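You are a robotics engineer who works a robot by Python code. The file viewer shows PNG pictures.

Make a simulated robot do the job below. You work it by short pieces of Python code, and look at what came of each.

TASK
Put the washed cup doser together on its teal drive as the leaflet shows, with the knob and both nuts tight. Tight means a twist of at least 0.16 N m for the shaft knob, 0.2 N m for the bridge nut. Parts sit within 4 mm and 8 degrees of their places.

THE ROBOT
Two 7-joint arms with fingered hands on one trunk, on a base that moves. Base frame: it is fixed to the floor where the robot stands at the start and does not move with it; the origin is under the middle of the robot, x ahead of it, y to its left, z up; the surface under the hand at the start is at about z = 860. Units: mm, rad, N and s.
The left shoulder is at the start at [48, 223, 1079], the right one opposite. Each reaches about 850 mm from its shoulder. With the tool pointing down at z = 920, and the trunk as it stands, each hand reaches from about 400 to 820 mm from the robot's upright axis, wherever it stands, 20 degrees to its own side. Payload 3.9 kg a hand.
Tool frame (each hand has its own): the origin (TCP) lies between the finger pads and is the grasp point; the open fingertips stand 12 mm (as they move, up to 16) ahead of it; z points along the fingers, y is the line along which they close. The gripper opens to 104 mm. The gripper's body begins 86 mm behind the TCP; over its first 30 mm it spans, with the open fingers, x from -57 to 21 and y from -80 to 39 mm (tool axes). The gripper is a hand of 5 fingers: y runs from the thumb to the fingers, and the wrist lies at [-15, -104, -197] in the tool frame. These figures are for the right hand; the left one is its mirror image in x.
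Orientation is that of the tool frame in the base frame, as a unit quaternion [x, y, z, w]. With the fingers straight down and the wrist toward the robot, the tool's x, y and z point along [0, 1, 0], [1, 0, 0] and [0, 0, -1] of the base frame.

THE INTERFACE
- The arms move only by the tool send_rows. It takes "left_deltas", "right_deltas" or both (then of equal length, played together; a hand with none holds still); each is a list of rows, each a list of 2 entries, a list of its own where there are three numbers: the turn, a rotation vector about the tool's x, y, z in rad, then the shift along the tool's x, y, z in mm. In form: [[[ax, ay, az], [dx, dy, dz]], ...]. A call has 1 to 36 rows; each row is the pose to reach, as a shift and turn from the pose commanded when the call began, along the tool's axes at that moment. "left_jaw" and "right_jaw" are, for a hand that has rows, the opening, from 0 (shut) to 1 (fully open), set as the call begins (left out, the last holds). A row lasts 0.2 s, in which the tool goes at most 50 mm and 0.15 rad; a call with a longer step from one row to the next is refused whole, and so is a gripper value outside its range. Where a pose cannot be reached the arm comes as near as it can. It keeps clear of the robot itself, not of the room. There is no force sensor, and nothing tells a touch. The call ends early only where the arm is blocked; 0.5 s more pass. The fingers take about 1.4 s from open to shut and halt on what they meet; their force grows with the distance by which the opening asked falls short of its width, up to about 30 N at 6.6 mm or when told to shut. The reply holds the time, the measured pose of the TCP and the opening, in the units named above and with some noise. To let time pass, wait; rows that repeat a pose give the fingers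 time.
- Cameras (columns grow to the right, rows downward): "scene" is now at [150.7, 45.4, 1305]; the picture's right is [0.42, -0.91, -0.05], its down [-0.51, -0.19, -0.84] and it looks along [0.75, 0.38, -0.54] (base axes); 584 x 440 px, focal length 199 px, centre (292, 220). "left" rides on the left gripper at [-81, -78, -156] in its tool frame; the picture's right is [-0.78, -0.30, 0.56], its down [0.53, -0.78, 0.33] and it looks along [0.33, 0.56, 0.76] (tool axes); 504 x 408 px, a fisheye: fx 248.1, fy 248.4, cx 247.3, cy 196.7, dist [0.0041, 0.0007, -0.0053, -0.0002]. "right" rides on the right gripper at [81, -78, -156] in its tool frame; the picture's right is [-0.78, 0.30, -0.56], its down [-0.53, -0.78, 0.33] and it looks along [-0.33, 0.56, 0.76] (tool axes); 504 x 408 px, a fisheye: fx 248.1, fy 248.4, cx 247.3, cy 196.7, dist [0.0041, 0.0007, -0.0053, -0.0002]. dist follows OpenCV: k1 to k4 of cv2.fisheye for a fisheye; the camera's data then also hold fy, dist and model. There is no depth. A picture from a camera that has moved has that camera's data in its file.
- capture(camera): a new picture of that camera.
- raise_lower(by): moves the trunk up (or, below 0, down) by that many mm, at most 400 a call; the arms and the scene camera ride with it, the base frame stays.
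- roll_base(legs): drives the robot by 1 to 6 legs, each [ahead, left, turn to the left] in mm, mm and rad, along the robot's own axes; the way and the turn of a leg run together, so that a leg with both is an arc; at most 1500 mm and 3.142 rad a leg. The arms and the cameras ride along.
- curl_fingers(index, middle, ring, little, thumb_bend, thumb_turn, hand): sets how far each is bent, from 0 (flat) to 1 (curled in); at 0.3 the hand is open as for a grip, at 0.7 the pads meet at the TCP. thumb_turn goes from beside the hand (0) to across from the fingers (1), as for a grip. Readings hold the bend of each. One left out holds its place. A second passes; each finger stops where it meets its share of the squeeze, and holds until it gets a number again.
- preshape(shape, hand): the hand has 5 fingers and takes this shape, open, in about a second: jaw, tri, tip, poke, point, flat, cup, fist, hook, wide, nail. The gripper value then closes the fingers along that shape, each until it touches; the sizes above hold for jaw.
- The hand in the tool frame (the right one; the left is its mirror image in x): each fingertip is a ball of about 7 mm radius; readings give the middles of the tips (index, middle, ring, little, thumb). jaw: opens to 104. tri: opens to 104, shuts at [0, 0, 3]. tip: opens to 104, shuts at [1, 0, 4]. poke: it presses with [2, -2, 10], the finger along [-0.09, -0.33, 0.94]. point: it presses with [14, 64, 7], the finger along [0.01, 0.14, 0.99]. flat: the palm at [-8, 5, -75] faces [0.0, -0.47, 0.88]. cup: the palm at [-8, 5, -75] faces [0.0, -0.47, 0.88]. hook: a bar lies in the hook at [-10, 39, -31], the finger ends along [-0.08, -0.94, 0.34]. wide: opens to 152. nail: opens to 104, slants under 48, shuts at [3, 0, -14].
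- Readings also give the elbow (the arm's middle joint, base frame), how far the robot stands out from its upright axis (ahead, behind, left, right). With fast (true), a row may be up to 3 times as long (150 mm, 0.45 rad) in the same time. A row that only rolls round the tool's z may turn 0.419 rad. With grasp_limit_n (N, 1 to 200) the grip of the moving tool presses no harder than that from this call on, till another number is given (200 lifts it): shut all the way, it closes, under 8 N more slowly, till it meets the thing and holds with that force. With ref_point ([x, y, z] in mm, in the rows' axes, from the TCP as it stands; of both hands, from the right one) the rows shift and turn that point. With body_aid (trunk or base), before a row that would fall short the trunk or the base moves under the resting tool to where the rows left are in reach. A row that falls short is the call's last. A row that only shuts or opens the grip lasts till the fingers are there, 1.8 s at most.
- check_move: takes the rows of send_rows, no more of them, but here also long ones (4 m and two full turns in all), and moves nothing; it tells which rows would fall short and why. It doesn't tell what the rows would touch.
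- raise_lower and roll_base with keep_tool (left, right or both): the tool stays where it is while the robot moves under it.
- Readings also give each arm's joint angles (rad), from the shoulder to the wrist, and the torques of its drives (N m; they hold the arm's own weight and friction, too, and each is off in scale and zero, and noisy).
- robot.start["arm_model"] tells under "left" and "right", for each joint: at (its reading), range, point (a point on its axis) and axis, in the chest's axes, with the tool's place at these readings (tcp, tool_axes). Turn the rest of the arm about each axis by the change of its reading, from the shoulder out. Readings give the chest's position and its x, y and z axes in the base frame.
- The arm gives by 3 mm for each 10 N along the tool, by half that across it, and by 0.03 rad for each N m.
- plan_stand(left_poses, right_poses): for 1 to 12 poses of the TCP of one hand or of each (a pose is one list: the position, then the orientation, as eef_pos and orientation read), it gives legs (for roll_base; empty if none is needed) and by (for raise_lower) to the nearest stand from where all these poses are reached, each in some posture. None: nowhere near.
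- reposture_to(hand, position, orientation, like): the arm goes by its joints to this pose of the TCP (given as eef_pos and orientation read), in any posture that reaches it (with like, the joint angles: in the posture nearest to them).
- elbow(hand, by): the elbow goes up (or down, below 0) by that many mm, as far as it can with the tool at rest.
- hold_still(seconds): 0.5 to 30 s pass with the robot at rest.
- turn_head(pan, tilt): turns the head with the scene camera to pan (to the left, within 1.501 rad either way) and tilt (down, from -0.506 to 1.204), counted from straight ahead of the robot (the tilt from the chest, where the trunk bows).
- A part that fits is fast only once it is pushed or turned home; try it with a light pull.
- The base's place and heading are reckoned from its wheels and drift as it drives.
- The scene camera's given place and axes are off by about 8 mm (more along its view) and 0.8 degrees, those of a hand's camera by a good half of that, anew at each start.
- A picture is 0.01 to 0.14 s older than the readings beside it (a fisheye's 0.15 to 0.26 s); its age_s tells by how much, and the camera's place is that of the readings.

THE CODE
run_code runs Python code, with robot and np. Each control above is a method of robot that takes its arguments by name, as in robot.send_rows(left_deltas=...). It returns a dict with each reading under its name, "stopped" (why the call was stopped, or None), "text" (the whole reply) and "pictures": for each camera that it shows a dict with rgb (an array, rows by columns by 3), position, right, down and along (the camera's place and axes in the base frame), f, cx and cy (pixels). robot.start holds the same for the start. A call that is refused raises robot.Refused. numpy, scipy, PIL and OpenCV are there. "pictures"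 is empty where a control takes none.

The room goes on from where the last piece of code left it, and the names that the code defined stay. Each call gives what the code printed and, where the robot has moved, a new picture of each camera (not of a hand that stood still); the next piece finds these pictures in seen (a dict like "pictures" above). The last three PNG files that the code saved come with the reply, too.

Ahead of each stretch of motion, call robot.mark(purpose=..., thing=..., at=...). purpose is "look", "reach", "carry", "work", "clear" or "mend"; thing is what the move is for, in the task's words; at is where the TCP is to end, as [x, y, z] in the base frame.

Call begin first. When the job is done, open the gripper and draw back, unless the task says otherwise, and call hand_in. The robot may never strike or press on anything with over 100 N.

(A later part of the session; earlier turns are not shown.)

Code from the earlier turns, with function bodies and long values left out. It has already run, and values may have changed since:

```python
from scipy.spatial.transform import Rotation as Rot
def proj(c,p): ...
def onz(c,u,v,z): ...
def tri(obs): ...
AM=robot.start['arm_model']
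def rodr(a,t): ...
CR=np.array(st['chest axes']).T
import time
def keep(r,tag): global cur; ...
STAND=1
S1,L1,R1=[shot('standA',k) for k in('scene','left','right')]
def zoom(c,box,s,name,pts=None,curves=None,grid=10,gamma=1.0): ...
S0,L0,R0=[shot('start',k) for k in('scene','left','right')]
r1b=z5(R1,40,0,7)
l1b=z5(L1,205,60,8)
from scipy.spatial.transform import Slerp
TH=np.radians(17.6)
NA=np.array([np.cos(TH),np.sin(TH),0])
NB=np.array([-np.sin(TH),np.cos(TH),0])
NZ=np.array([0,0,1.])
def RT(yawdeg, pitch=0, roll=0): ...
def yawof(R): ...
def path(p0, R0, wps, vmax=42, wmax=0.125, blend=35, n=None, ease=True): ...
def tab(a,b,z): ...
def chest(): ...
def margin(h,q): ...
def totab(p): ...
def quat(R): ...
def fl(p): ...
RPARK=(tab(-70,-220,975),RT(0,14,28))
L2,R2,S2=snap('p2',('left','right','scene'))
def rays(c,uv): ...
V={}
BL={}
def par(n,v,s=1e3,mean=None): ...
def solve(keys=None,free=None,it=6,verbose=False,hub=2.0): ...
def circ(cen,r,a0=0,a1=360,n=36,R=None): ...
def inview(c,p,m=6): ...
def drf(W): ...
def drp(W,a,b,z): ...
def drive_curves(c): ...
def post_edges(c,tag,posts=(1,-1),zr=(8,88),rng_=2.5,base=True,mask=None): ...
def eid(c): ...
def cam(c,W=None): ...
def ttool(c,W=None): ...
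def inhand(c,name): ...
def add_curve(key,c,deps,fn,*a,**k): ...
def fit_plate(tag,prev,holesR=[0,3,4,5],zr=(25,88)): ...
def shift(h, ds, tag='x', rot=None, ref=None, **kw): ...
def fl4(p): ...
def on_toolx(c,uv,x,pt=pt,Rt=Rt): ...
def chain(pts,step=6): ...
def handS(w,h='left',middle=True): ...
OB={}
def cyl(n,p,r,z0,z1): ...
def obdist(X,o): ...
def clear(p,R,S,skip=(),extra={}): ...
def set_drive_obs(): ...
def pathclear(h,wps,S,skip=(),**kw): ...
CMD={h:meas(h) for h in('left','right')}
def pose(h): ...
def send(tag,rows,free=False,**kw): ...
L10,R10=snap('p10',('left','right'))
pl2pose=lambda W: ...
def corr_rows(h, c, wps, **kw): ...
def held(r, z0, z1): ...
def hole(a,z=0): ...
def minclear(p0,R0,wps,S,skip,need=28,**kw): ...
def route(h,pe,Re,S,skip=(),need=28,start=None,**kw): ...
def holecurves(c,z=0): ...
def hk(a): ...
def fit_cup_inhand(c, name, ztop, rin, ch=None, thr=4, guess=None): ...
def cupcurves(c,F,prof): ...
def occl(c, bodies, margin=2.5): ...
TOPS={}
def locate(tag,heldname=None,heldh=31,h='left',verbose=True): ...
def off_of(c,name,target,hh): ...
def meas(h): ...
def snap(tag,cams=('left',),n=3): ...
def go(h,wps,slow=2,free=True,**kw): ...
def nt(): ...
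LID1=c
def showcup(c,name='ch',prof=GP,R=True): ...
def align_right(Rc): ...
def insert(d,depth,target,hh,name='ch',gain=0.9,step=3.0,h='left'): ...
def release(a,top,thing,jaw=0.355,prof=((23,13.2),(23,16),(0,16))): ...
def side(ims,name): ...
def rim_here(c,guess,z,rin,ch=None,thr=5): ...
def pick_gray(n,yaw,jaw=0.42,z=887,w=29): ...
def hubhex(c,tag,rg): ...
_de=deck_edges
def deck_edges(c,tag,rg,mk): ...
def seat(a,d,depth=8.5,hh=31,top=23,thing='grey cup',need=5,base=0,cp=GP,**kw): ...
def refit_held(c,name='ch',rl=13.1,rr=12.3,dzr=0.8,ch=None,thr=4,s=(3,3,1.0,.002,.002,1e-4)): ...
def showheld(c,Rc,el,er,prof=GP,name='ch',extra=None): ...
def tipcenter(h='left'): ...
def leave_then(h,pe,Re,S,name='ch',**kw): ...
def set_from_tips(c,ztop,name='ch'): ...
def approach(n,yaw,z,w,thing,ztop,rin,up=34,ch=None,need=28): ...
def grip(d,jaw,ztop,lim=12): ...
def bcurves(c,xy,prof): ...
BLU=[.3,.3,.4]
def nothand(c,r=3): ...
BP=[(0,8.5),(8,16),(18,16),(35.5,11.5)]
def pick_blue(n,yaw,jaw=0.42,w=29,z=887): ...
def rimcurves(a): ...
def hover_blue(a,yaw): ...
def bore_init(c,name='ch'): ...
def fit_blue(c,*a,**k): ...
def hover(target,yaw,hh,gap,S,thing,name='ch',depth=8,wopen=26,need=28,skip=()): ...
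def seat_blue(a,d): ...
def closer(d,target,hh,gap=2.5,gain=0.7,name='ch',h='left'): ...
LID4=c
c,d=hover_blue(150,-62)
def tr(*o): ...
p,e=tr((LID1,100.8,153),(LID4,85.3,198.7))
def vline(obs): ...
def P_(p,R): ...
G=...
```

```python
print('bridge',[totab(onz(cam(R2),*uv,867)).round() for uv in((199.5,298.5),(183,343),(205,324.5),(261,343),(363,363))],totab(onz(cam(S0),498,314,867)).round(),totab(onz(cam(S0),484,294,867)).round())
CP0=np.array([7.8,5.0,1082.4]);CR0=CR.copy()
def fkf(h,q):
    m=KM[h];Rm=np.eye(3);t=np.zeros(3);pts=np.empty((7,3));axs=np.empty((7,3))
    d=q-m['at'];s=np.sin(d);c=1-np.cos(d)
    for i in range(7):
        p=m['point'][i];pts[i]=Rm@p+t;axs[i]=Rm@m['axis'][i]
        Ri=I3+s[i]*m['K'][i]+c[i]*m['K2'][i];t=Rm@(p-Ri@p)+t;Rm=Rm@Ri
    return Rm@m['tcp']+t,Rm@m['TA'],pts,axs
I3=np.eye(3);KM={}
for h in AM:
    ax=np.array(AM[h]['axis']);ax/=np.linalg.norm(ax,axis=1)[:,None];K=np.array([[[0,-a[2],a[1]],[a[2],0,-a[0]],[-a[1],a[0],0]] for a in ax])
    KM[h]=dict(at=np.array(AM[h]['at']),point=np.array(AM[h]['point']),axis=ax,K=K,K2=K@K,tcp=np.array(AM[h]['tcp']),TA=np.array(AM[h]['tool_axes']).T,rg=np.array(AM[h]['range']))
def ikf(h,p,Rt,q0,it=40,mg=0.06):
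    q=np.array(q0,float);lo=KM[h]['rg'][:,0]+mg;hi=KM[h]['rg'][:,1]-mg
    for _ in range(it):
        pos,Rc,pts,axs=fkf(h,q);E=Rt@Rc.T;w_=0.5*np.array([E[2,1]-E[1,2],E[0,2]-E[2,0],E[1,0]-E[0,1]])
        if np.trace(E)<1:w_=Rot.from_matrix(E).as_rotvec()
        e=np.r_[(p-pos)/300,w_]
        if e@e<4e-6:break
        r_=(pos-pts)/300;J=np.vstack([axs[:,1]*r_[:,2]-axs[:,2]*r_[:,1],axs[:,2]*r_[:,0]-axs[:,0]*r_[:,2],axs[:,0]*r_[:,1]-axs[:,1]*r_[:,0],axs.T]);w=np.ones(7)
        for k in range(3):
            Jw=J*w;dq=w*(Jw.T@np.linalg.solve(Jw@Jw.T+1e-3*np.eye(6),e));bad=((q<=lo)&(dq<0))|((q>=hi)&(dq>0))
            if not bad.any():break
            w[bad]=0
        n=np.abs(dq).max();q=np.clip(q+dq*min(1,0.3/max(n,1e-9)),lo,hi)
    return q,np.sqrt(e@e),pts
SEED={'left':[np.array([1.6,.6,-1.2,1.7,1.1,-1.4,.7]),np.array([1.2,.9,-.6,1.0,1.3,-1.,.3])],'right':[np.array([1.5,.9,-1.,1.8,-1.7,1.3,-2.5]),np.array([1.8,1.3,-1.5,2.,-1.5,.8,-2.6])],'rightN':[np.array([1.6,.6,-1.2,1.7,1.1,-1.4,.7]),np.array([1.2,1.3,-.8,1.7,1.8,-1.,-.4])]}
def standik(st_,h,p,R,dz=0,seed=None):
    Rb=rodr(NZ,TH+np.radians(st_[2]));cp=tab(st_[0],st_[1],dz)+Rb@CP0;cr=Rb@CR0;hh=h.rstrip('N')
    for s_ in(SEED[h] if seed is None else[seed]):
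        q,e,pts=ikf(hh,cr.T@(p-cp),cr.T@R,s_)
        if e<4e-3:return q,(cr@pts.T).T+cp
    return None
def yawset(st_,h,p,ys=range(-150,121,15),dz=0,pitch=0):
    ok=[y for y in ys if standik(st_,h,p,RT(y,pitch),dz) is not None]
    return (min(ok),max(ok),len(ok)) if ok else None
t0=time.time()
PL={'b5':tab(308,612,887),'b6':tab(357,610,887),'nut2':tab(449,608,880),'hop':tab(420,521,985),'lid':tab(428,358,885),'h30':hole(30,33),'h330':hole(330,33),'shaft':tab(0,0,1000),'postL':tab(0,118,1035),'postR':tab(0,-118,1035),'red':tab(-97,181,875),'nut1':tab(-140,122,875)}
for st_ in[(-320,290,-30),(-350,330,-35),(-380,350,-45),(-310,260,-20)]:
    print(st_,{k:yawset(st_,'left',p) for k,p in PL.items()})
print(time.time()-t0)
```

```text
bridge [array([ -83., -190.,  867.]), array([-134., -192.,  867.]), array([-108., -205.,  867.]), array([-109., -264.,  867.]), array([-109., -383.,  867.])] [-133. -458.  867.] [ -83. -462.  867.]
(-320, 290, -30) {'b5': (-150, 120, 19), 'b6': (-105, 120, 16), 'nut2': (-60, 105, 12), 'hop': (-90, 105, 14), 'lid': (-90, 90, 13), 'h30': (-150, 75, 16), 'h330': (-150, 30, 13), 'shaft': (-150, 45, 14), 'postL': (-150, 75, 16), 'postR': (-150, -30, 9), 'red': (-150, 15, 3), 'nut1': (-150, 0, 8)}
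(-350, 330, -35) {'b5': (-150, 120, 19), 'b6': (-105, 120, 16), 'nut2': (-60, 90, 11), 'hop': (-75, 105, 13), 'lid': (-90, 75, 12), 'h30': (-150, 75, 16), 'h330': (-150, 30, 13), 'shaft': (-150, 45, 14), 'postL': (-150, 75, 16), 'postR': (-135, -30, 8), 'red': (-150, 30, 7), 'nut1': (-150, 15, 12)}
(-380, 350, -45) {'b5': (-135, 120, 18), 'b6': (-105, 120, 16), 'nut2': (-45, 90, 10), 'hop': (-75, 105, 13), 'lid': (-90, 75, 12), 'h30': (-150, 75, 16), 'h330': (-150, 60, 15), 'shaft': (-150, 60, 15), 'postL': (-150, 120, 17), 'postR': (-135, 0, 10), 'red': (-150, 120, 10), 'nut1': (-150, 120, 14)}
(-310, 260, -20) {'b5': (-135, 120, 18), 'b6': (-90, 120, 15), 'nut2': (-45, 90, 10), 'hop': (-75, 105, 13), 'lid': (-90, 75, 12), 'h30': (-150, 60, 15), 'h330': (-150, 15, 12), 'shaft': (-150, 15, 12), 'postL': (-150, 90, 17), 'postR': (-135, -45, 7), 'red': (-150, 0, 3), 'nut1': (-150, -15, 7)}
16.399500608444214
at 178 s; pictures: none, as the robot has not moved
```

```python
def show(st_,h,p,R):
    o=standik(st_,h,p,R)
    if o is None:return 'no'
    return 'q%s m%.2f elb%s'%(np.round(o[0],1).tolist(),margin(h.rstrip('N'),o[0]).min(),totab(o[1][3]).round().tolist())
for st_ in[(-513,136,0),(-380,330,-35),(-400,320,-40),(-370,290,-30),(-400,280,-35)]:
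    print(st_)
    for nm_,p,R in(('bridge',tab(-108,-325,875),RT(0)),('bridge-5',tab(-108,-300,875),RT(0,0,20)),('place',tab(0,0,1030),RT(0)),('park',*RPARK)):
        print('   R',nm_,'| flip',show(st_,'right',p,R),'| nat',show(st_,'rightN',p,R))
    if st_[2]:
      for k,y in(('b5',50),('b6',20),('nut2',0),('hop',0),('lid',-35),('h30',-55),('h330',-55),('red',-70),('nut1',-70)):
        print('   L',k,show(st_,'left',PL[k],RT(y)))
```

```text
(-513, 136, 0)
   R bridge | flip q[1.1, 1.8, -1.1, 2.1, -1.8, 0.8, -2.7] m0.27 elb[-505.0, -408.0, 1113.0] | nat q[1.2, 1.8, -1.2, 2.1, 1.4, -0.8, 0.4] m0.46 elb[-506.0, -409.0, 1106.0]
   R bridge-5 | flip q[2.2, 1.8, -2.0, 1.9, -1.4, 0.9, -2.9] m0.06 elb[-514.0, -407.0, 1045.0] | nat q[1.1, 1.8, -1.2, 1.9, 1.9, -0.7, 0.1] m0.58 elb[-509.0, -408.0, 1113.0]
   R place | flip q[1.8, 0.7, -1.2, 1.9, -2.0, 1.7, -2.0] m0.27 elb[-200.0, -275.0, 1104.0] | nat q[1.8, 0.7, -1.1, 1.9, 1.1, -1.7, 1.1] m0.26 elb[-198.0, -273.0, 1100.0]
   R park | flip q[1.1, 1.8, -1.0, 2.1, -1.3, 0.6, -2.8] m0.25 elb[-499.0, -409.0, 1113.0] | nat q[1.2, 1.8, -1.0, 2.1, 1.8, -0.6, 0.4] m0.42 elb[-499.0, -409.0, 1108.0]
(-380, 330, -35)
   R bridge | flip no | nat q[1.4, 1.0, -1.1, 1.3, 1.6, -1.1, -0.5] m0.87 elb[-479.0, -202.0, 1031.0]
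   R bridge-5 | flip no | nat q[1.4, 0.9, -1.0, 1.0, 1.9, -1.3, -0.5] m0.68 elb[-452.0, -200.0, 1019.0]
   R place | flip q[1.7, 0.6, -1.1, 1.8, -1.8, 1.5, -2.5] m0.47 elb[-325.0, -173.0, 1092.0] | nat q[1.7, 0.6, -1.1, 1.8, 1.3, -1.5, 0.6] m0.50 elb[-325.0, -173.0, 1092.0]
   R park | flip no | nat q[1.3, 1.0, -0.9, 1.4, 2.0, -1.2, -0.3] m0.82 elb[-472.0, -201.0, 1020.0]
   L b5 q[1.3, 1.5, -1.2, 1.7, 0.9, -1.6, 1.6] m0.36 elb[-1.0, 739.0, 1075.0]
   L b6 q[1.3, 1.6, -1.2, 1.6, 1.0, -1.2, 1.0] m0.77 elb[-6.0, 744.0, 1078.0]
   L nut2 q[1.4, 1.3, -1.1, 1.0, 1.2, -1.0, 0.3] m0.96 elb[49.0, 686.0, 1055.0]
   L hop q[1.6, 1.2, -1.1, 1.2, 1.1, -1.4, 0.5] m0.62 elb[64.0, 666.0, 1075.0]
   L lid q[1.5, 1.0, -1.1, 1.0, 1.3, -1.1, 0.0] m0.93 elb[98.0, 591.0, 1040.0]
   L h30 q[1.6, 0.4, -1.2, 1.8, 1.0, -1.5, 1.0] m0.49 elb[103.0, 397.0, 1063.0]
   L h330 q[1.7, 0.2, -1.3, 1.5, 1.0, -1.5, 0.9] m0.54 elb[84.0, 345.0, 1069.0]
   L red no
   L nut1 q[1.5, 0.3, -1.4, 2.4, 0.8, -1.7, 1.3] m0.12 elb[90.0, 381.0, 1007.0]
(-400, 320, -40)
   R bridge | flip no | nat q[1.4, 0.8, -1.1, 1.2, 1.6, -1.2, -0.4] m0.86 elb[-478.0, -202.0, 1026.0]
   R bridge-5 | flip no | nat q[1.4, 0.7, -1.0, 0.9, 1.8, -1.3, -0.5] m0.67 elb[-450.0, -197.0, 1018.0]
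   R place | flip q[1.7, 0.4, -1.1, 1.7, -1.8, 1.5, -2.6] m0.43 elb[-337.0, -160.0, 1099.0] | nat q[1.7, 0.4, -1.1, 1.7, 1.3, -1.5, 0.6] m0.54 elb[-337.0, -160.0, 1097.0]
   R park | flip no | nat q[1.4, 0.8, -0.9, 1.3, 1.9, -1.2, -0.3] m0.80 elb[-470.0, -199.0, 1016.0]
   L b5 q[1.3, 1.7, -1.2, 1.7, 1.0, -1.6, 1.6] m0.45 elb[-15.0, 720.0, 1089.0]
   L b6 q[1.3, 1.7, -1.2, 1.5, 1.1, -1.2, 1.0] m0.86 elb[-18.0, 722.0, 1091.0]
   L nut2 q[1.4, 1.4, -1.1, 0.9, 1.3, -1.0, 0.2] m0.86 elb[44.0, 659.0, 1061.0]
   L hop q[1.6, 1.3, -1.0, 1.2, 1.1, -1.4, 0.4] m0.65 elb[54.0, 646.0, 1077.0]
   L lid q[1.4, 1.1, -1.1, 1.0, 1.4, -1.1, -0.0] m0.94 elb[88.0, 576.0, 1044.0]
   L h30 q[1.6, 0.6, -1.2, 1.9, 1.0, -1.5, 1.0] m0.49 elb[102.0, 396.0, 1060.0]
   L h330 q[1.6, 0.4, -1.2, 1.6, 1.0, -1.5, 0.9] m0.53 elb[87.0, 343.0, 1065.0]
   L red no
   L nut1 no
(-370, 290, -30)
   R bridge | flip no | nat q[1.3, 1.3, -1.1, 1.6, 1.6, -1.1, -0.3] m0.94 elb[-499.0, -245.0, 1043.0]
   R bridge-5 | flip no | nat q[1.2, 1.2, -1.0, 1.4, 1.9, -1.2, -0.4] m0.82 elb[-482.0, -246.0, 1029.0]
   R place | flip q[1.7, 0.6, -1.1, 2.0, -1.8, 1.6, -2.4] m0.44 elb[-290.0, -216.0, 1097.0] | nat q[1.7, 0.6, -1.1, 2.0, 1.3, -1.6, 0.8] m0.43 elb[-288.0, -215.0, 1094.0]
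   R park | flip no | nat q[1.2, 1.2, -0.9, 1.6, 2.1, -1.0, -0.2] m0.80 elb[-492.0, -245.0, 1033.0]
   L b5 q[1.4, 1.5, -1.2, 1.7, 0.9, -1.6, 1.5] m0.40 elb[-15.0, 721.0, 1069.0]
   L b6 q[1.3, 1.5, -1.2, 1.5, 1.0, -1.2, 1.0] m0.79 elb[-17.0, 723.0, 1070.0]
   L nut2 q[1.4, 1.2, -1.1, 0.9, 1.2, -1.0, 0.2] m0.88 elb[45.0, 659.0, 1050.0]
   L hop q[1.6, 1.2, -1.1, 1.2, 1.1, -1.4, 0.4] m0.64 elb[55.0, 647.0, 1076.0]
   L lid q[1.5, 0.9, -1.1, 1.0, 1.3, -1.1, -0.0] m0.92 elb[89.0, 576.0, 1039.0]
   L h30 q[1.6, 0.4, -1.2, 1.9, 1.0, -1.5, 1.0] m0.49 elb[105.0, 396.0, 1062.0]
   L h330 q[1.7, 0.2, -1.3, 1.6, 1.0, -1.5, 0.9] m0.53 elb[90.0, 343.0, 1067.0]
   L red no
   L nut1 no
(-400, 280, -35)
   R bridge | flip no | nat q[1.4, 1.0, -1.1, 1.5, 1.5, -1.1, -0.3] m0.91 elb[-499.0, -252.0, 1029.0]
   R bridge-5 | flip no | nat q[1.3, 1.0, -1.0, 1.3, 1.8, -1.2, -0.3] m0.77 elb[-482.0, -249.0, 1014.0]
   R place | flip q[1.8, 0.4, -1.1, 1.8, -1.9, 1.5, -2.4] m0.49 elb[-308.0, -201.0, 1102.0] | nat q[1.7, 0.4, -1.1, 1.8, 1.3, -1.5, 0.7] m0.48 elb[-306.0, -200.0, 1098.0]
   R park | flip no | nat q[1.3, 1.0, -0.9, 1.5, 1.9, -1.1, -0.1] m0.91 elb[-488.0, -250.0, 1016.0]
   L b5 q[1.3, 1.6, -1.2, 1.6, 0.9, -1.5, 1.5] m0.48 elb[-31.0, 697.0, 1080.0]
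   L b6 q[1.3, 1.6, -1.2, 1.4, 1.1, -1.1, 0.9] m0.86 elb[-29.0, 696.0, 1079.0]
   L nut2 q[1.4, 1.2, -1.1, 0.7, 1.3, -1.0, 0.1] m0.67 elb[42.0, 617.0, 1055.0]
   L hop q[1.6, 1.2, -1.0, 1.0, 1.1, -1.3, 0.3] m0.67 elb[43.0, 617.0, 1077.0]
   L lid q[1.5, 1.0, -1.1, 0.9, 1.4, -1.1, -0.2] m0.88 elb[75.0, 550.0, 1043.0]
   L h30 q[1.6, 0.5, -1.2, 1.9, 1.1, -1.5, 0.9] m0.50 elb[93.0, 399.0, 1059.0]
   L h330 q[1.6, 0.4, -1.2, 1.7, 1.0, -1.5, 0.9] m0.53 elb[82.0, 344.0, 1063.0]
   L red no
   L nut1 no
at 178 s; pictures: none, as the robot has not moved
```

```python
print('neighbour',[totab(onz(cam(S1),*uv,860)).round() for uv in((163,272),(80,236),(2,201))])
robot.mark(purpose='clear',thing='blue cup',at=fl(tab(-53,30,1080)))
p,R=pose('left');o=R@np.r_[V['ch'][:2],0]*0.8
go('left',[(p+o+NZ*3,R),(p+o+NZ*70,R),(p+NZ*130-NA*10,R)],slow=0)
def roll_to(st_,**kw):
    global STAND,S_true
    x,y,hd=cur['robot x, y, heading'];S=V['s%d'%STAND];Rz=rodr(NZ,S[2])
    tgt=Rz.T@(tab(st_[0],st_[1],0)-[S[0],S[1],0]);th=TH+np.radians(st_[2])-S[2]-hd
    dl=(rodr(NZ,-hd)@(tgt-[x,y,0]))[:2];v=rodr(NZ,-th/2)[:2,:2]@dl/(np.sinc(th/2/np.pi))
    print('leg',v,th)
    r=robot.roll_base(legs=[[float(v[0]),float(v[1]),float(th)]],**kw)
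    STAND+=1;par('s%d'%STAND,S.copy(),[10,10,.02]);keep(r,'x')
    for h in CMD:CMD[h]=meas(h)
    print(r['stopped'],r['robot x, y, heading'],totab([*r['robot x, y, heading'][:2],0]).round(),r['stands out'],[totab(CMD[h][0]).round() for h in CMD]);return r
robot.mark(purpose='reach',thing='blue cup',at=fl(tab(308,612,887)))
STB=(-380,330,-35)
r=roll_to(STB)
```

```text
neighbour [array([-169.,  724.,  860.]), array([-168., 1215.,  860.]), array([-159., 2094.,  860.])]
left tab [ -62.6   31.5 1085.5] yaw -62.2 err cam [ 0.4  0.1 -2.2] read [-1.1  3.  -0.2] rot [ 0.     0.002 -0.002] gap 37.1 t 179.2
leg [ 70.048 228.582] -0.615687289890025
None [59.2, 432.0, -0.291] [-385.  329.    0.] [520.0, 415.0, 337.0, 616.0] [array([ -75.,  -16., 1085.]), array([-218., -216.,  973.])]
at 181 s; pictures: scene, right, left
```

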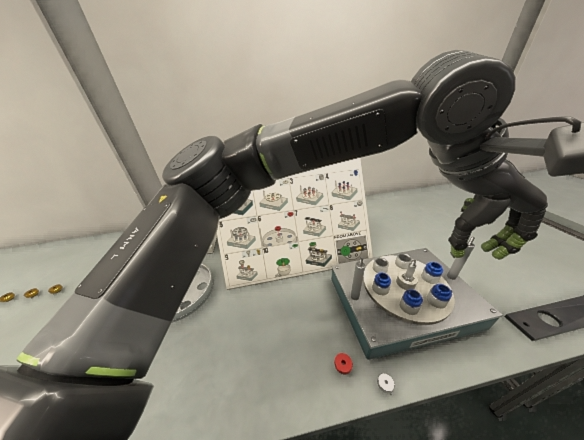

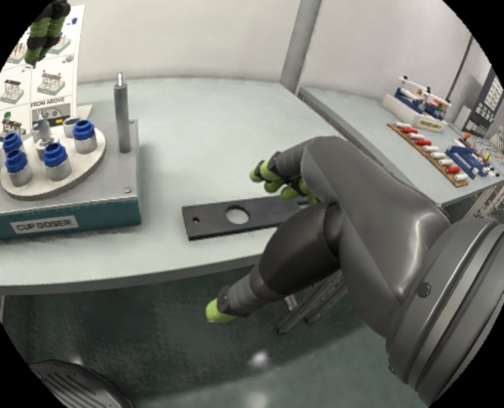

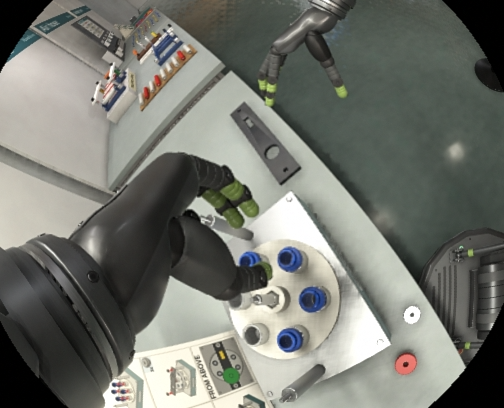

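```python
_meas=meas
def totrue(p,R):
    S=V['s%d'%STAND];Rz=rodr(NZ,S[2]);return Rz@p+[S[0],S[1],0],Rz@R
def meas(h): return totrue(*_meas(h))
def send(tag,rows,free=False,**kw):
    r=robot.send_rows(**rows,**kw);keep(r,tag)
    for k in rows:
        h=k[:-7];p,R=CMD[h];w,d=rows[k][-1];dR=Rot.from_rotvec(w).as_matrix();ref=np.array(kw.get('ref_point',[0,0,0]),float)
        p=p+R@(np.array(d)+ref-dR@ref);R=R@dR;pm,Rm=meas(h);e=pm-p;er=Rot.from_matrix(Rm@R.T).as_rotvec()
        bad=r.get('stopped') or 'short' in r['text']
        g=1 if bad else(0.25 if free else 0)
        CMD[h]=(p+g*e,Rot.from_rotvec(g*er).as_matrix()@R)
        if bad:print('STOPPED',r.get('stopped'),r['text'][:400])
        print(h,'tab',totab(pm).round(1),'yaw %.1f'%yawof(Rm),'err',(np.array([NA,NB,NZ])@e).round(1),'rot',np.round(er,3),'gap',r[h+'_finger_gap'],'t',r['clock'])
    return r
Lb,Rb_,Sb=snap(nt(),('left','right','scene'))
def blue_pts(c): return proj(cam(c),[hole(a,41) for a in(90,150,210,270)])
print(blue_pts(Lb),blue_pts(Rb_),blue_pts(Sb))
zoom(Lb,(190,180,400,408),5,'a.png',curves=drive_curves(Lb),pts=blue_pts(Lb));zoom(Rb_,(0,60,160,250),5,'b.png',curves=drive_curves(Rb_),pts=blue_pts(Rb_))
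```

```text
[[282.903 340.237]
 [306.229 299.243]
 [283.208 258.583]
 [244.004 261.499]] [[ 10.164 135.207]
 [ 13.054 152.512]
 [ 51.802 145.524]
 [ 81.49  122.573]] [[384.657 276.151]
 [415.142 294.3  ]
 [443.462 288.13 ]
 [436.178 265.776]]
at 181 s; pictures: a.png, b.png
```

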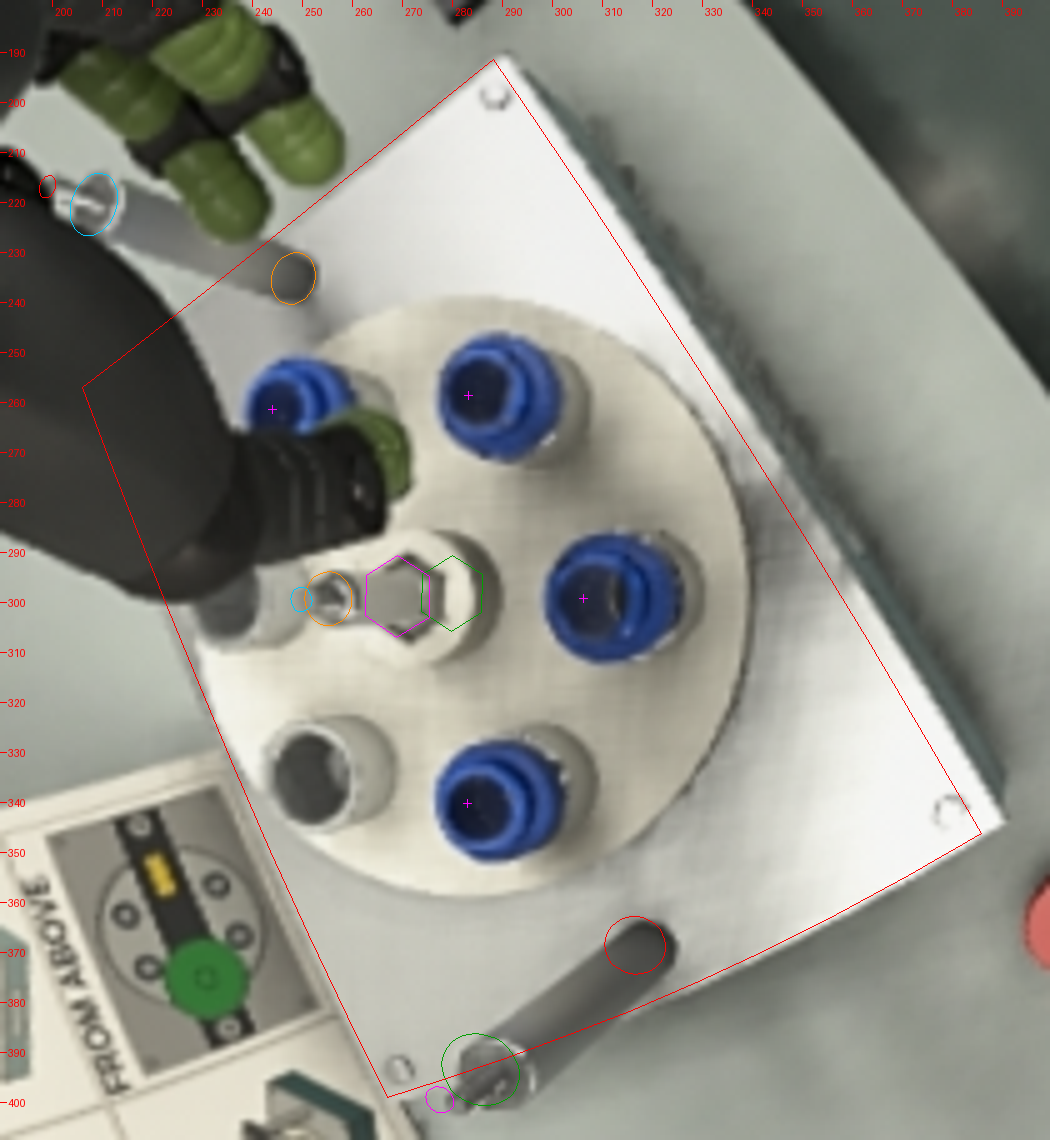

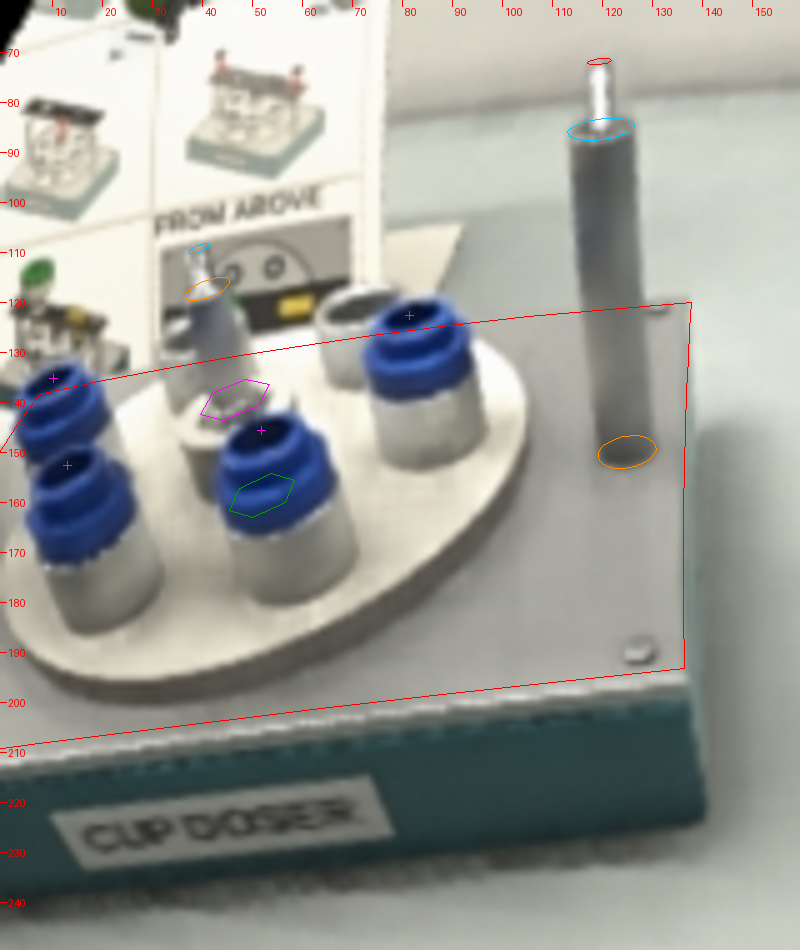

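```python
def relocalize(Lc,Rc=None):
    sN='s%d'%STAND;tags=[]
    for rg in(4,2.5,1.5):
        for c_ in(Lc,Rc):
            if c_ is None:continue
            tag='Z'+c_['tag']+c_['cam'];tags.append(tag)
            bodies=[(hole(a,z),16.5,z) for a,z in TOPS.items()]+EXTRA
            for b in(1,-1):
                if inview(c_,drp(V,0,b*117.7,30)):post_edges(c_,tag,(b,),rng_=rg,mask=occl(c_,bodies),zr=(8,80))
            if rg<3:_de(c_,tag,rg,occl(c_,bodies))
            for a,z in TOPS.items():
                if z>40 and not EXTRA and inview(c_,hole(a,z),10):add_curve((tag,'bore',a),c_,[],lambda W,a=a:circ(hole(a,40.5),8.45,n=24),+1,rg,ch=BLU,thr=4,neff=3,sig=.6,mask=nothand(c_,1))
        ks=[k for k in BL if k[0] in tags];solve(keys=ks,free=[sN]+[eid(c_) for c_ in(Lc,Rc) if c_ is not None],it=3,verbose=True)
    print(V[sN],V[eid(Lc)],Rc and V[eid(Rc)])
    for h in CMD:CMD[h]=meas(h)
EXTRA=[]
relocalize(Lb,Rb_)
V['drb'][:]=[98,135]
for n in('b5','b6'):par(n,V['p_'+n][:2]);cyl(n,V[n],16,860,896)
cyl('tray',V['p_tray'],88,860,881);cyl('trayhub',V['p_tray'],17,860,889)
Rd=drf(V)[1];OB['rack']=('b',tab(380,522,872),Rd,np.array([92,54,13]))
cyl('hop',V['p_hop'],42,950,998);cyl('hop2',V['p_hop'],22,880,950);OB['yel']=('b',tab(329,523,908),Rd,np.array([10,24,26]))
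cyl('nut2',V['p_nut2'],13,860,876);cyl('lid',V['p_lid'],42,860,870);cyl('lidk',V['p_lid'],10,860,888)
OB['wall']=('b',tab(573,0,1200),Rd,np.array([50,1500,800]))
def armclear(h,p,R,q0=None):
    q0=np.array(cur[h+'_joint angles']) if q0 is None else q0;cp,cr=chest();cp,cr=totrue(cp,cr)
    q,e,pts=ikf(h,cr.T@(p-cp),cr.T@R,q0,80,0.01);P_=(cr@pts.T).T+cp
    S=np.array(chain([(*P_[1],60),(*P_[3],55),(*P_[5],45)],25));return clear(np.zeros(3),I3,S),totab(P_[3]).round(),q.round(2),round(e,3)
for y in range(20,80,10):print(y,'%.0f%s'%clear(np.r_[V['b5'],887],RT(y),handS(27),skip=['b5']),armclear('left',np.r_[V['b5'],887],RT(y)))
zoom(R1,(95,15,185,85),12,'a.png',curves=[proj(cam(R1),[tab(288,576,885),tab(288,468,885),tab(472,468,885),tab(472,576,885),tab(288,576,885)])])
```

```text
rms 0.5489807149685155 263
rms 0.4658220482828021 321
rms 0.3855951193766219 327
[ 1.326  3.417 -0.007] [-0.002  0.001 -0.001 -0.638  0.273 -1.596] [-0.001 -0.003  0.002 -0.52   1.077 -0.787]
20 -6b6 ((np.float64(135.53642584264523), 'leaflet'), array([ -46.,  761., 1075.]), array([ 1.91,  1.69, -1.75,  1.74,  0.99, -1.27,  1.09]), np.float64(0.002))
30 -4b6 ((np.float64(117.56410963095212), 'leaflet'), array([ -34.,  753., 1077.]), array([ 1.95,  1.64, -1.8 ,  1.74,  0.95, -1.39,  1.28]), np.float64(0.002))
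40 1b6 ((np.float64(99.91964148556147), 'leaflet'), array([ -20.,  744., 1081.]), array([ 1.96,  1.59, -1.82,  1.71,  0.93, -1.49,  1.45]), np.float64(0.0))
50 6rack ((np.float64(83.79803312572417), 'leaflet'), array([  -6.,  733., 1086.]), array([ 1.99,  1.53, -1.86,  1.67,  0.94, -1.59,  1.61]), np.float64(0.0))
60 3rack ((np.float64(70.09932772615812), 'leaflet'), array([   7.,  720., 1091.]), array([ 1.99,  1.48, -1.88,  1.62,  0.97, -1.68,  1.76]), np.float64(0.001))
70 1rack ((np.float64(59.858957920108224), 'leaflet'), array([  20.,  707., 1097.]), array([ 2.01,  1.42, -1.92,  1.55,  1.02, -1.76,  1.91]), np.float64(0.0))
at 181 s; pictures: a.png
```

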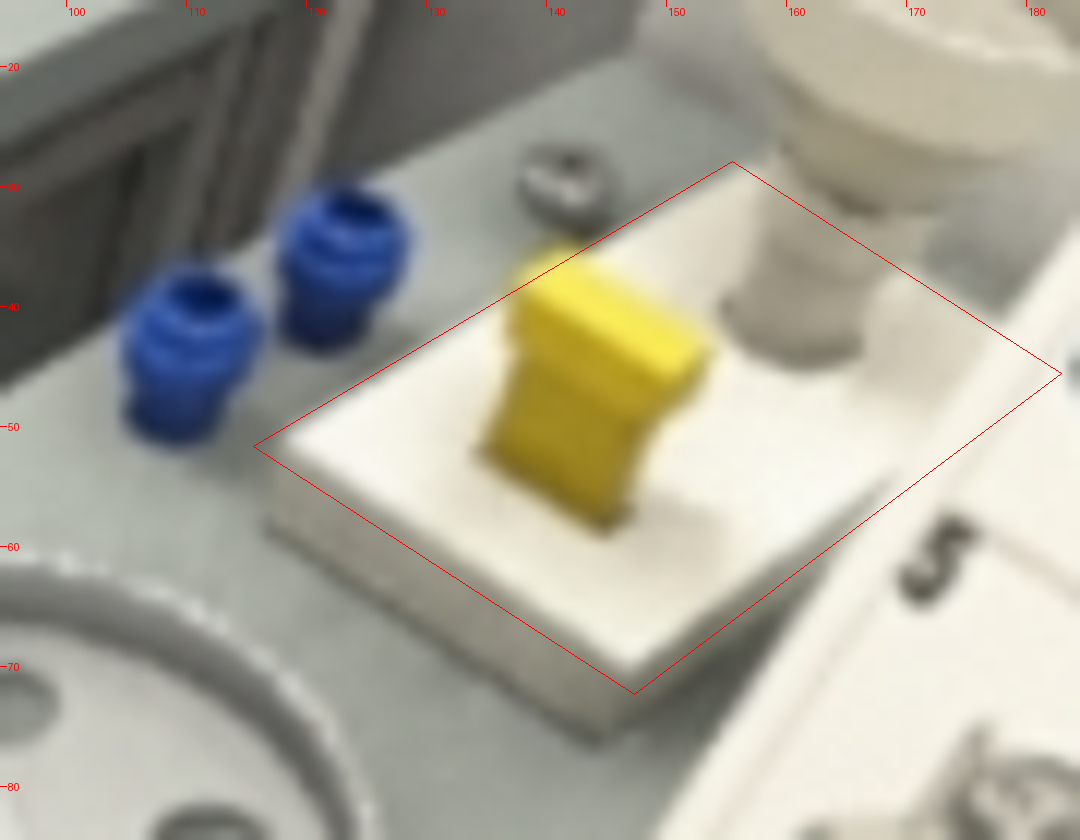

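```python
OB['rack']=('b',tab(380,522,872),Rd,np.array([87,51,12]))
for y in range(-70,-30,5):print(y,'%.0f%s'%clear(np.r_[V['b5'],887],RT(y),handS(27),skip=['b5']),armclear('left',np.r_[V['b5'],887],RT(y)))
def approach(n,yaw,z,w,thing,ztop,rin,up=34,ch=None,need=28,leave=True):
    o=OB.pop(n);tgt=np.r_[V[n][:2],z];OB['tgt']=o
    print('grasp clearance',clear(tgt,RT(yaw),handS(w),skip=['tgt']))
    wps=(leave_then if leave else route)('left',tgt+[0,0,up],RT(yaw),handS(27),need=need);OB.pop('tgt')
    print('arm',[armclear('left',*w_)[0] for w_ in wps])
    robot.mark(purpose='reach',thing=thing,at=fl(tgt))
    go('left',wps,slow=2)
    c=snap(nt());return c,tgt
c,tgt=approach('b5',-52,887,27,'blue cup',V['bd'][0],8.48,up=45,ch=BLU,leave=False,need=35)
zoom(c,(170,130,350,320),5,'b.png',curves=[proj(cam(c),circ(np.r_[V[n],V['bd'][0]],8.5,0,359.9)[0]) for n in('b5','b6')])
```

```text
-70 3rack ((np.float64(163.44652410183153), 'b5'), array([ -15.,  740., 1083.]), array([ 1.68,  1.57, -1.55,  1.11,  2.16, -1.28, -1.16]), np.float64(0.0))
-65 3rack ((np.float64(163.44753317529162), 'b5'), array([ -24.,  746., 1083.]), array([ 1.7 ,  1.6 , -1.57,  1.17,  2.13, -1.22, -1.06]), np.float64(0.0))
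-60 4rack ((np.float64(163.4462245441675), 'b5'), array([ -31.,  752., 1082.]), array([ 1.72,  1.63, -1.59,  1.23,  2.08, -1.17, -0.95]), np.float64(0.0))
-55 4rack ((np.float64(163.46866846163866), 'b5'), array([ -38.,  757., 1082.]), array([ 1.74,  1.66, -1.6 ,  1.28,  2.03, -1.11, -0.84]), np.float64(0.001))
-50 3b6 ((np.float64(163.46181599228078), 'b5'), array([ -45.,  761., 1081.]), array([ 1.75,  1.68, -1.61,  1.34,  1.97, -1.07, -0.72]), np.float64(0.0))
-45 0b6 ((np.float64(163.45765036632906), 'b5'), array([ -50.,  764., 1080.]), array([ 1.76,  1.7 , -1.62,  1.39,  1.91, -1.03, -0.59]), np.float64(0.0))
-40 -2b6 ((np.float64(163.45083813652056), 'b5'), array([ -55.,  767., 1079.]), array([ 1.77,  1.72, -1.62,  1.43,  1.83, -0.99, -0.46]), np.float64(0.0))
-35 -5b6 ((np.float64(163.4441506707381), 'b5'), array([ -60.,  769., 1079.]), array([ 1.78,  1.73, -1.63,  1.48,  1.75, -0.97, -0.32]), np.float64(0.0))
grasp clearance (np.float64(4.453703015810899), 'b6')
route clear 30 leaflet rows 28 [[-72.0, -16.0, 1250.0], [308.0, 613.0, 1087.0], [308.0, 613.0, 932.0]]
arm [(np.float64(257.34266660387533), 'leaflet'), (np.float64(208.71983289706495), 'tray'), (np.float64(197.45193385366176), 'hop')]
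left tab [309.6 612.4 929.2] yaw -52.2 err [ 1.3 -0.1 -2.8] rot [-0.002 -0.003 -0.003] gap 37.1 t 188.6
at 189 s; pictures: scene, right, left, b.png
```

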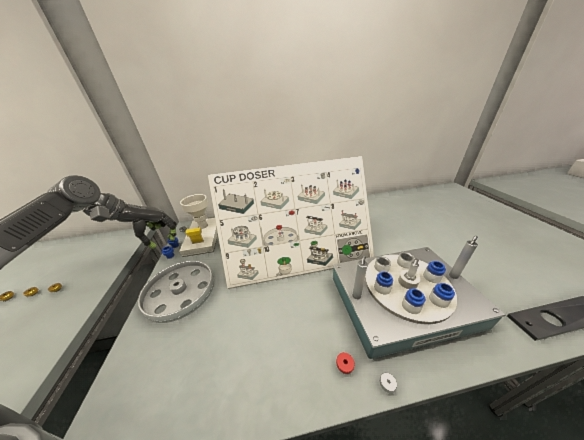

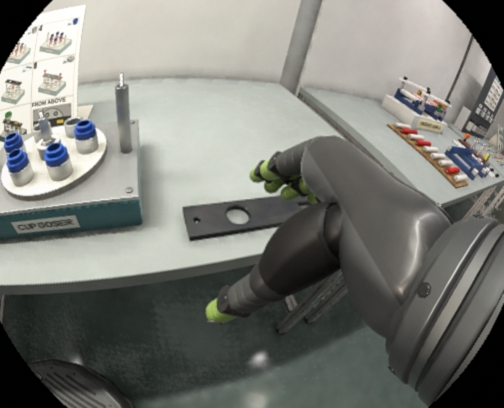

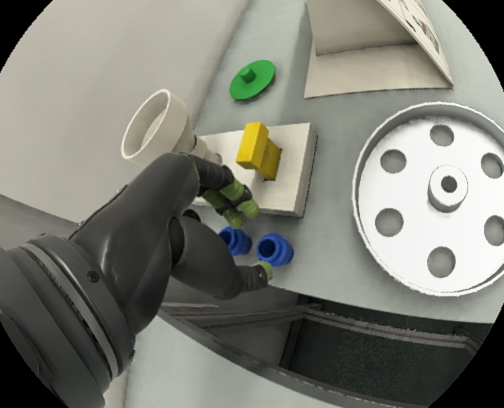

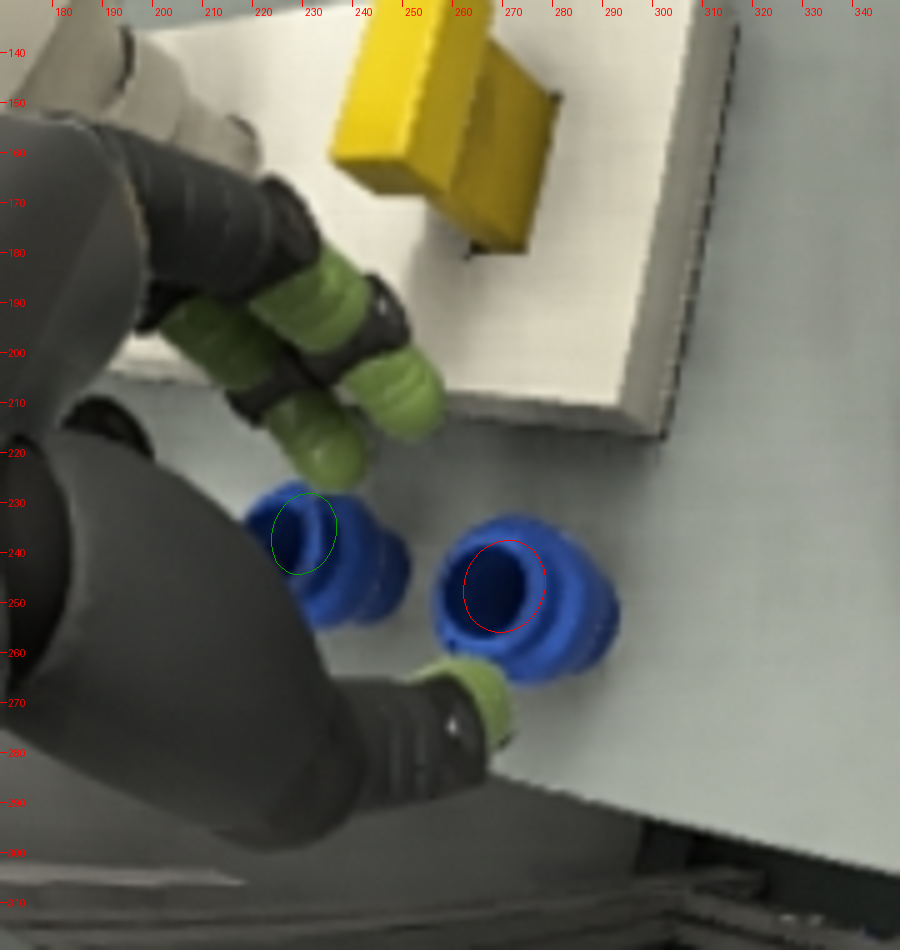

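```python
FAR1=c;cc=cam(c)
V['b5'][:]=onz(cc,266.8,248,V['bd'][0])[:2];V['b5'][:]=rim_here(c,V['b5'],V['bd'][0],8.48,BLU,3)
V['b6'][:]=onz(cc,223.8,237.5,V['bd'][0])[:2];cyl('b6',V['b6'],16,860,896)
print(totab(np.r_[V['b5'],0]),totab(np.r_[V['b6'],0]))
for zz in(880,884):print('rack top',zz,[totab(onz(cc,*uv,zz)).round(1) for uv in((293.3,211),(200,203),(310,123))])
print('rack bottom',totab(onz(cc,302,217,860)).round(1))
for y in(-60,-56,-52):print(y,'%.0f%s'%clear(np.r_[V['b5'],887],RT(y),handS(26)))
zoom(c,(200,0,504,310),4,'a.png')
```

```text
seen at [0.4 0. ] n 36 rms 0.47
[311.866 614.146   0.   ] [365.048 612.818   0.   ]
rack top 880 [array([301. , 573.3, 880. ]), array([433.6, 575. , 880. ]), array([300.5, 471.9, 880. ])]
rack top 884 [array([298.9, 574.3, 884. ]), array([429., 576., 884.]), array([298.5, 474.9, 884. ])]
rack bottom [299.7 573.8 860. ]
-60 6rack
-56 6rack
-52 7rack
at 189 s; pictures: a.png
```

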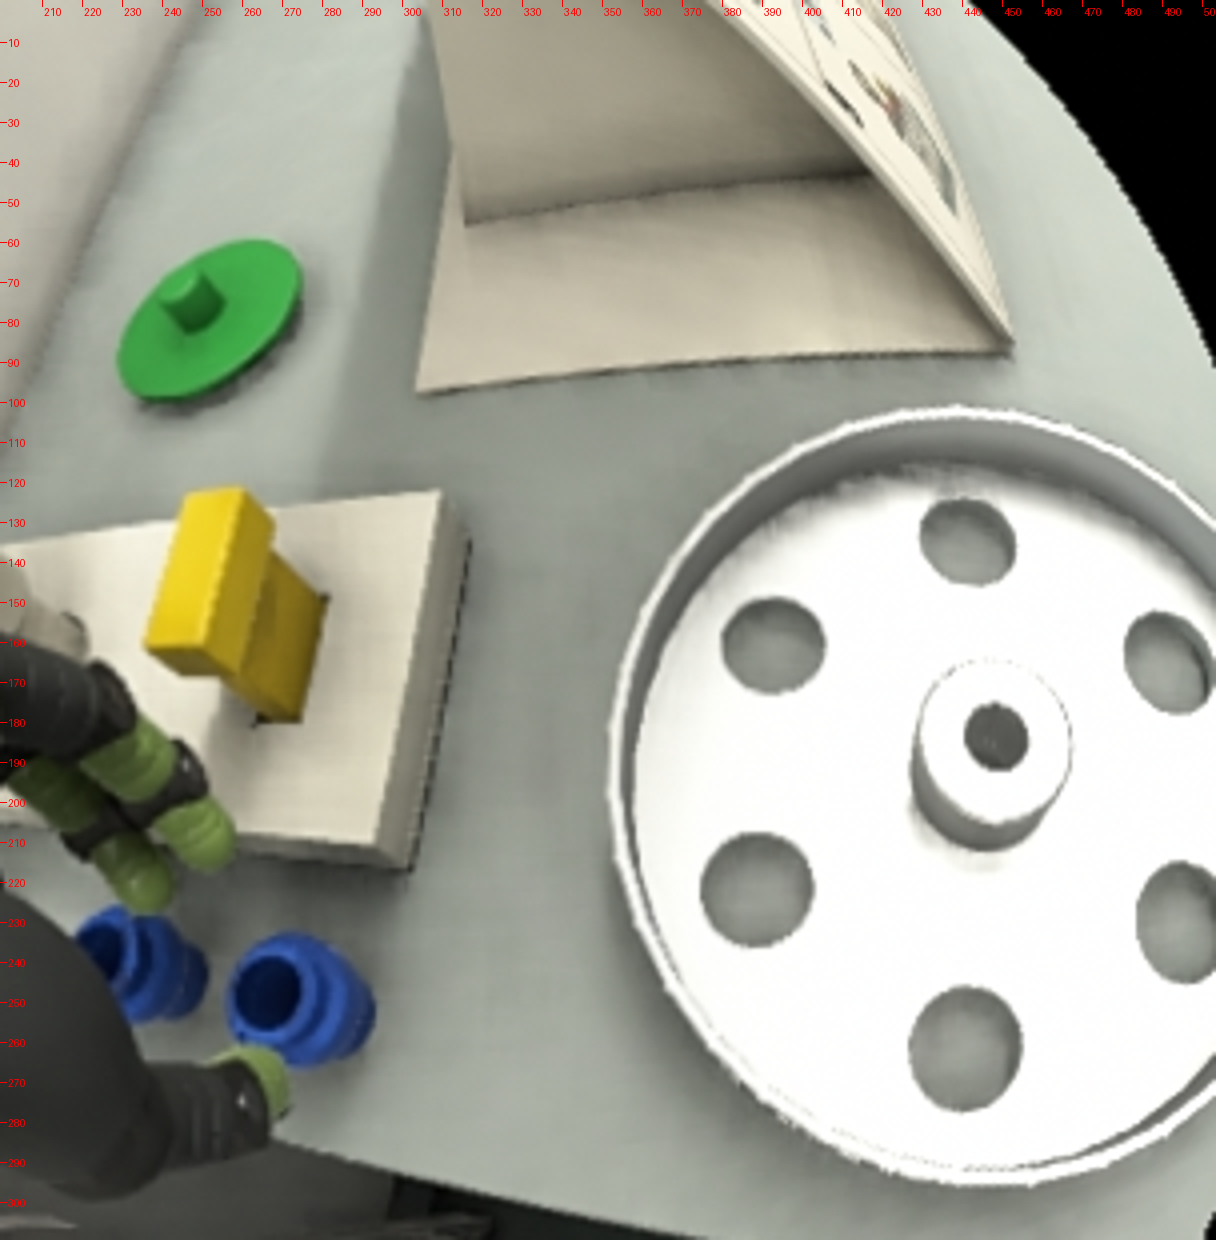

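```python
OB['leafsup']=('b',tab(290,205,940),Rd,np.array([30,130,80]))
_route=route
def route(h,pe,Re,S,skip=(),need=28,start=None,**kw):
    p0,R0=pose(h) if start is None else start
    a0,a1=totab(p0),totab(pe)
    if max(a0[0],a1[0])<140: return _route(h,pe,Re,S,skip,need,start,**kw)
    sl=Slerp([0,1],Rot.from_matrix([R0,Re]));rev=a0[0]<a1[0];cands=[]
    for u0 in(45,75,105,135):
        for u1 in(35,65,95,125):
            for v1 in((150,470),(120,500),(170,540),(260,560),None):
                for z1 in(990,1040,1090):
                    for v2 in((40,160,1070),(40,160,1100),(50,200,1130),None):
                        vs=([tab(*v1,z1)] if v1 else [])+([tab(*v2)] if v2 else [])
                        if v1 is None and z1!=990:continue
                        if rev:vs=vs[::-1]
                        pts=[p0+[0,0,u0]]+vs+[pe+[0,0,u1]];s=np.r_[0,np.cumsum(np.linalg.norm(np.diff(pts,axis=0),axis=1))]
                        w=[(p,sl(t/s[-1]).as_matrix()) for p,t in zip(pts,s)]+[(pe,Re)];cands.append((s[-1]+u0+u1+8*len(w),w))
    cands.sort(key=lambda t:t[0]);best=None
    for L_,w in cands:
        m,who,n=minclear(p0,R0,w,S,skip,need,**kw)
        if best is None or m>best[0]:best=(m,who,n,w)
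        if m>=need:break
    print('route clear %.0f'%best[0],best[1],'rows',best[2],[totab(x[0]).round().tolist() for x in best[3]])
    assert best[0]>need-6
    ac=min((armclear(h,*x)[0] for x in path(p0,R0,best[3],**kw)[::2]),key=lambda t:t[0]);print('arm',ac);assert ac[0]>20
    return best[3]
d=np.r_[V['b5'],887]-ttool(c)[0];d[2]=887.5-pose('left')[0][2];print(d)
c=grip(d,None,V['bd'][0]);o=fit_blue(c);assert 22<cur['left_finger_gap']<32
zoom(c,(205,195,305,285),7,'a.png',pts=o[1],curves=cupcurves(c,inhand(c,'ch'),BP))
if len(o[1])<22:V['ch'][:2]=[0.3,-1.3]
def align_right(Rc):
    tag='R'+Rc['tag']
    for rg in(3,1.5):
        mk=occl(Rc,[(hole(a,z),16.5,z) for a,z in TOPS.items()]+EXTRA)
        for b in(1,-1):
            if inview(Rc,drp(V,0,b*117.7,50),10):post_edges(Rc,tag,(b,),rng_=rg,mask=mk)
        _de(Rc,tag,rg,mk)
        for a,z in TOPS.items():
            if z>40 and not EXTRA and inview(Rc,hole(a,z),10):add_curve((tag,'bore',a),Rc,[],lambda W,a=a:circ(hole(a,40.5),8.45,n=24),+1,rg,ch=BLU,thr=4,neff=3,sig=.7,mask=nothand(Rc,1))
        solve(keys=[k for k in BL if k[0]==tag],free=[eid(Rc)],it=2)
    for k in[k for k in BL if k[0]==tag]:BL.pop(k)
BIAS=np.array([0.5,0,0.])
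c,d=hover_blue(330,-55)
```

```text
[  1.67    2.325 -43.81 ]
left tab [312.  614.3 884.7] yaw -52.3 err [ 1.1  0.  -2.8] rot [-0.    -0.001 -0.004] gap 37.1 t 189.9
left tab [311.9 614.1 884.9] yaw -52.3 err [ 0.8 -0.1 -1.9] rot [-0.    -0.001 -0.003] gap 27.6 t 191.0
tips (array([ 1.25 , -1.153]), np.float64(22.077239854237114)) in hand [  1.35   -1.453 -10.631]
in hand [ -1.362  -3.197 -11.277   0.001  -0.   ] [('rim', 36, 0.4)]
place clearance (np.float64(0.035101733782887834), 'c330')
route clear 29 yel rows 22 [[311.0, 614.0, 932.0], [150.0, 470.0, 1040.0], [55.0, -30.0, 1013.0], [55.0, -30.0, 978.0]]
arm (np.float64(91.36498595184153), 'leaflet')
left tab [ 56.9 -29.3 979.5] yaw -55.0 err [2.1 1.2 1.4] rot [-0.004  0.001  0.   ] gap 23.8 t 196.9
p70 e [ 0.001  0.002 -0.001 -2.25  -0.464  0.382] sd [0.187 0.226 0.38 ] n 31 rms 1.43 true-cmd [-0.5 -0.7  1.6]
  bottom off [-0.51 -0.27  9.92] tilt [0.004 0.   ]
in hand [ 0.056 -0.433 -9.189 -0.018 -0.005] [('rim', 30, 0.55), ('rimR', 33, 0.44), ('bot', 8, 0.41), ('sp', 5, 0.66), ('sp', 5, 0.14)]
  bottom off [ 2.48 -2.38  7.83] tilt [-0.003  0.019]
at 197 s; pictures: scene, left, a.png, c.png
```

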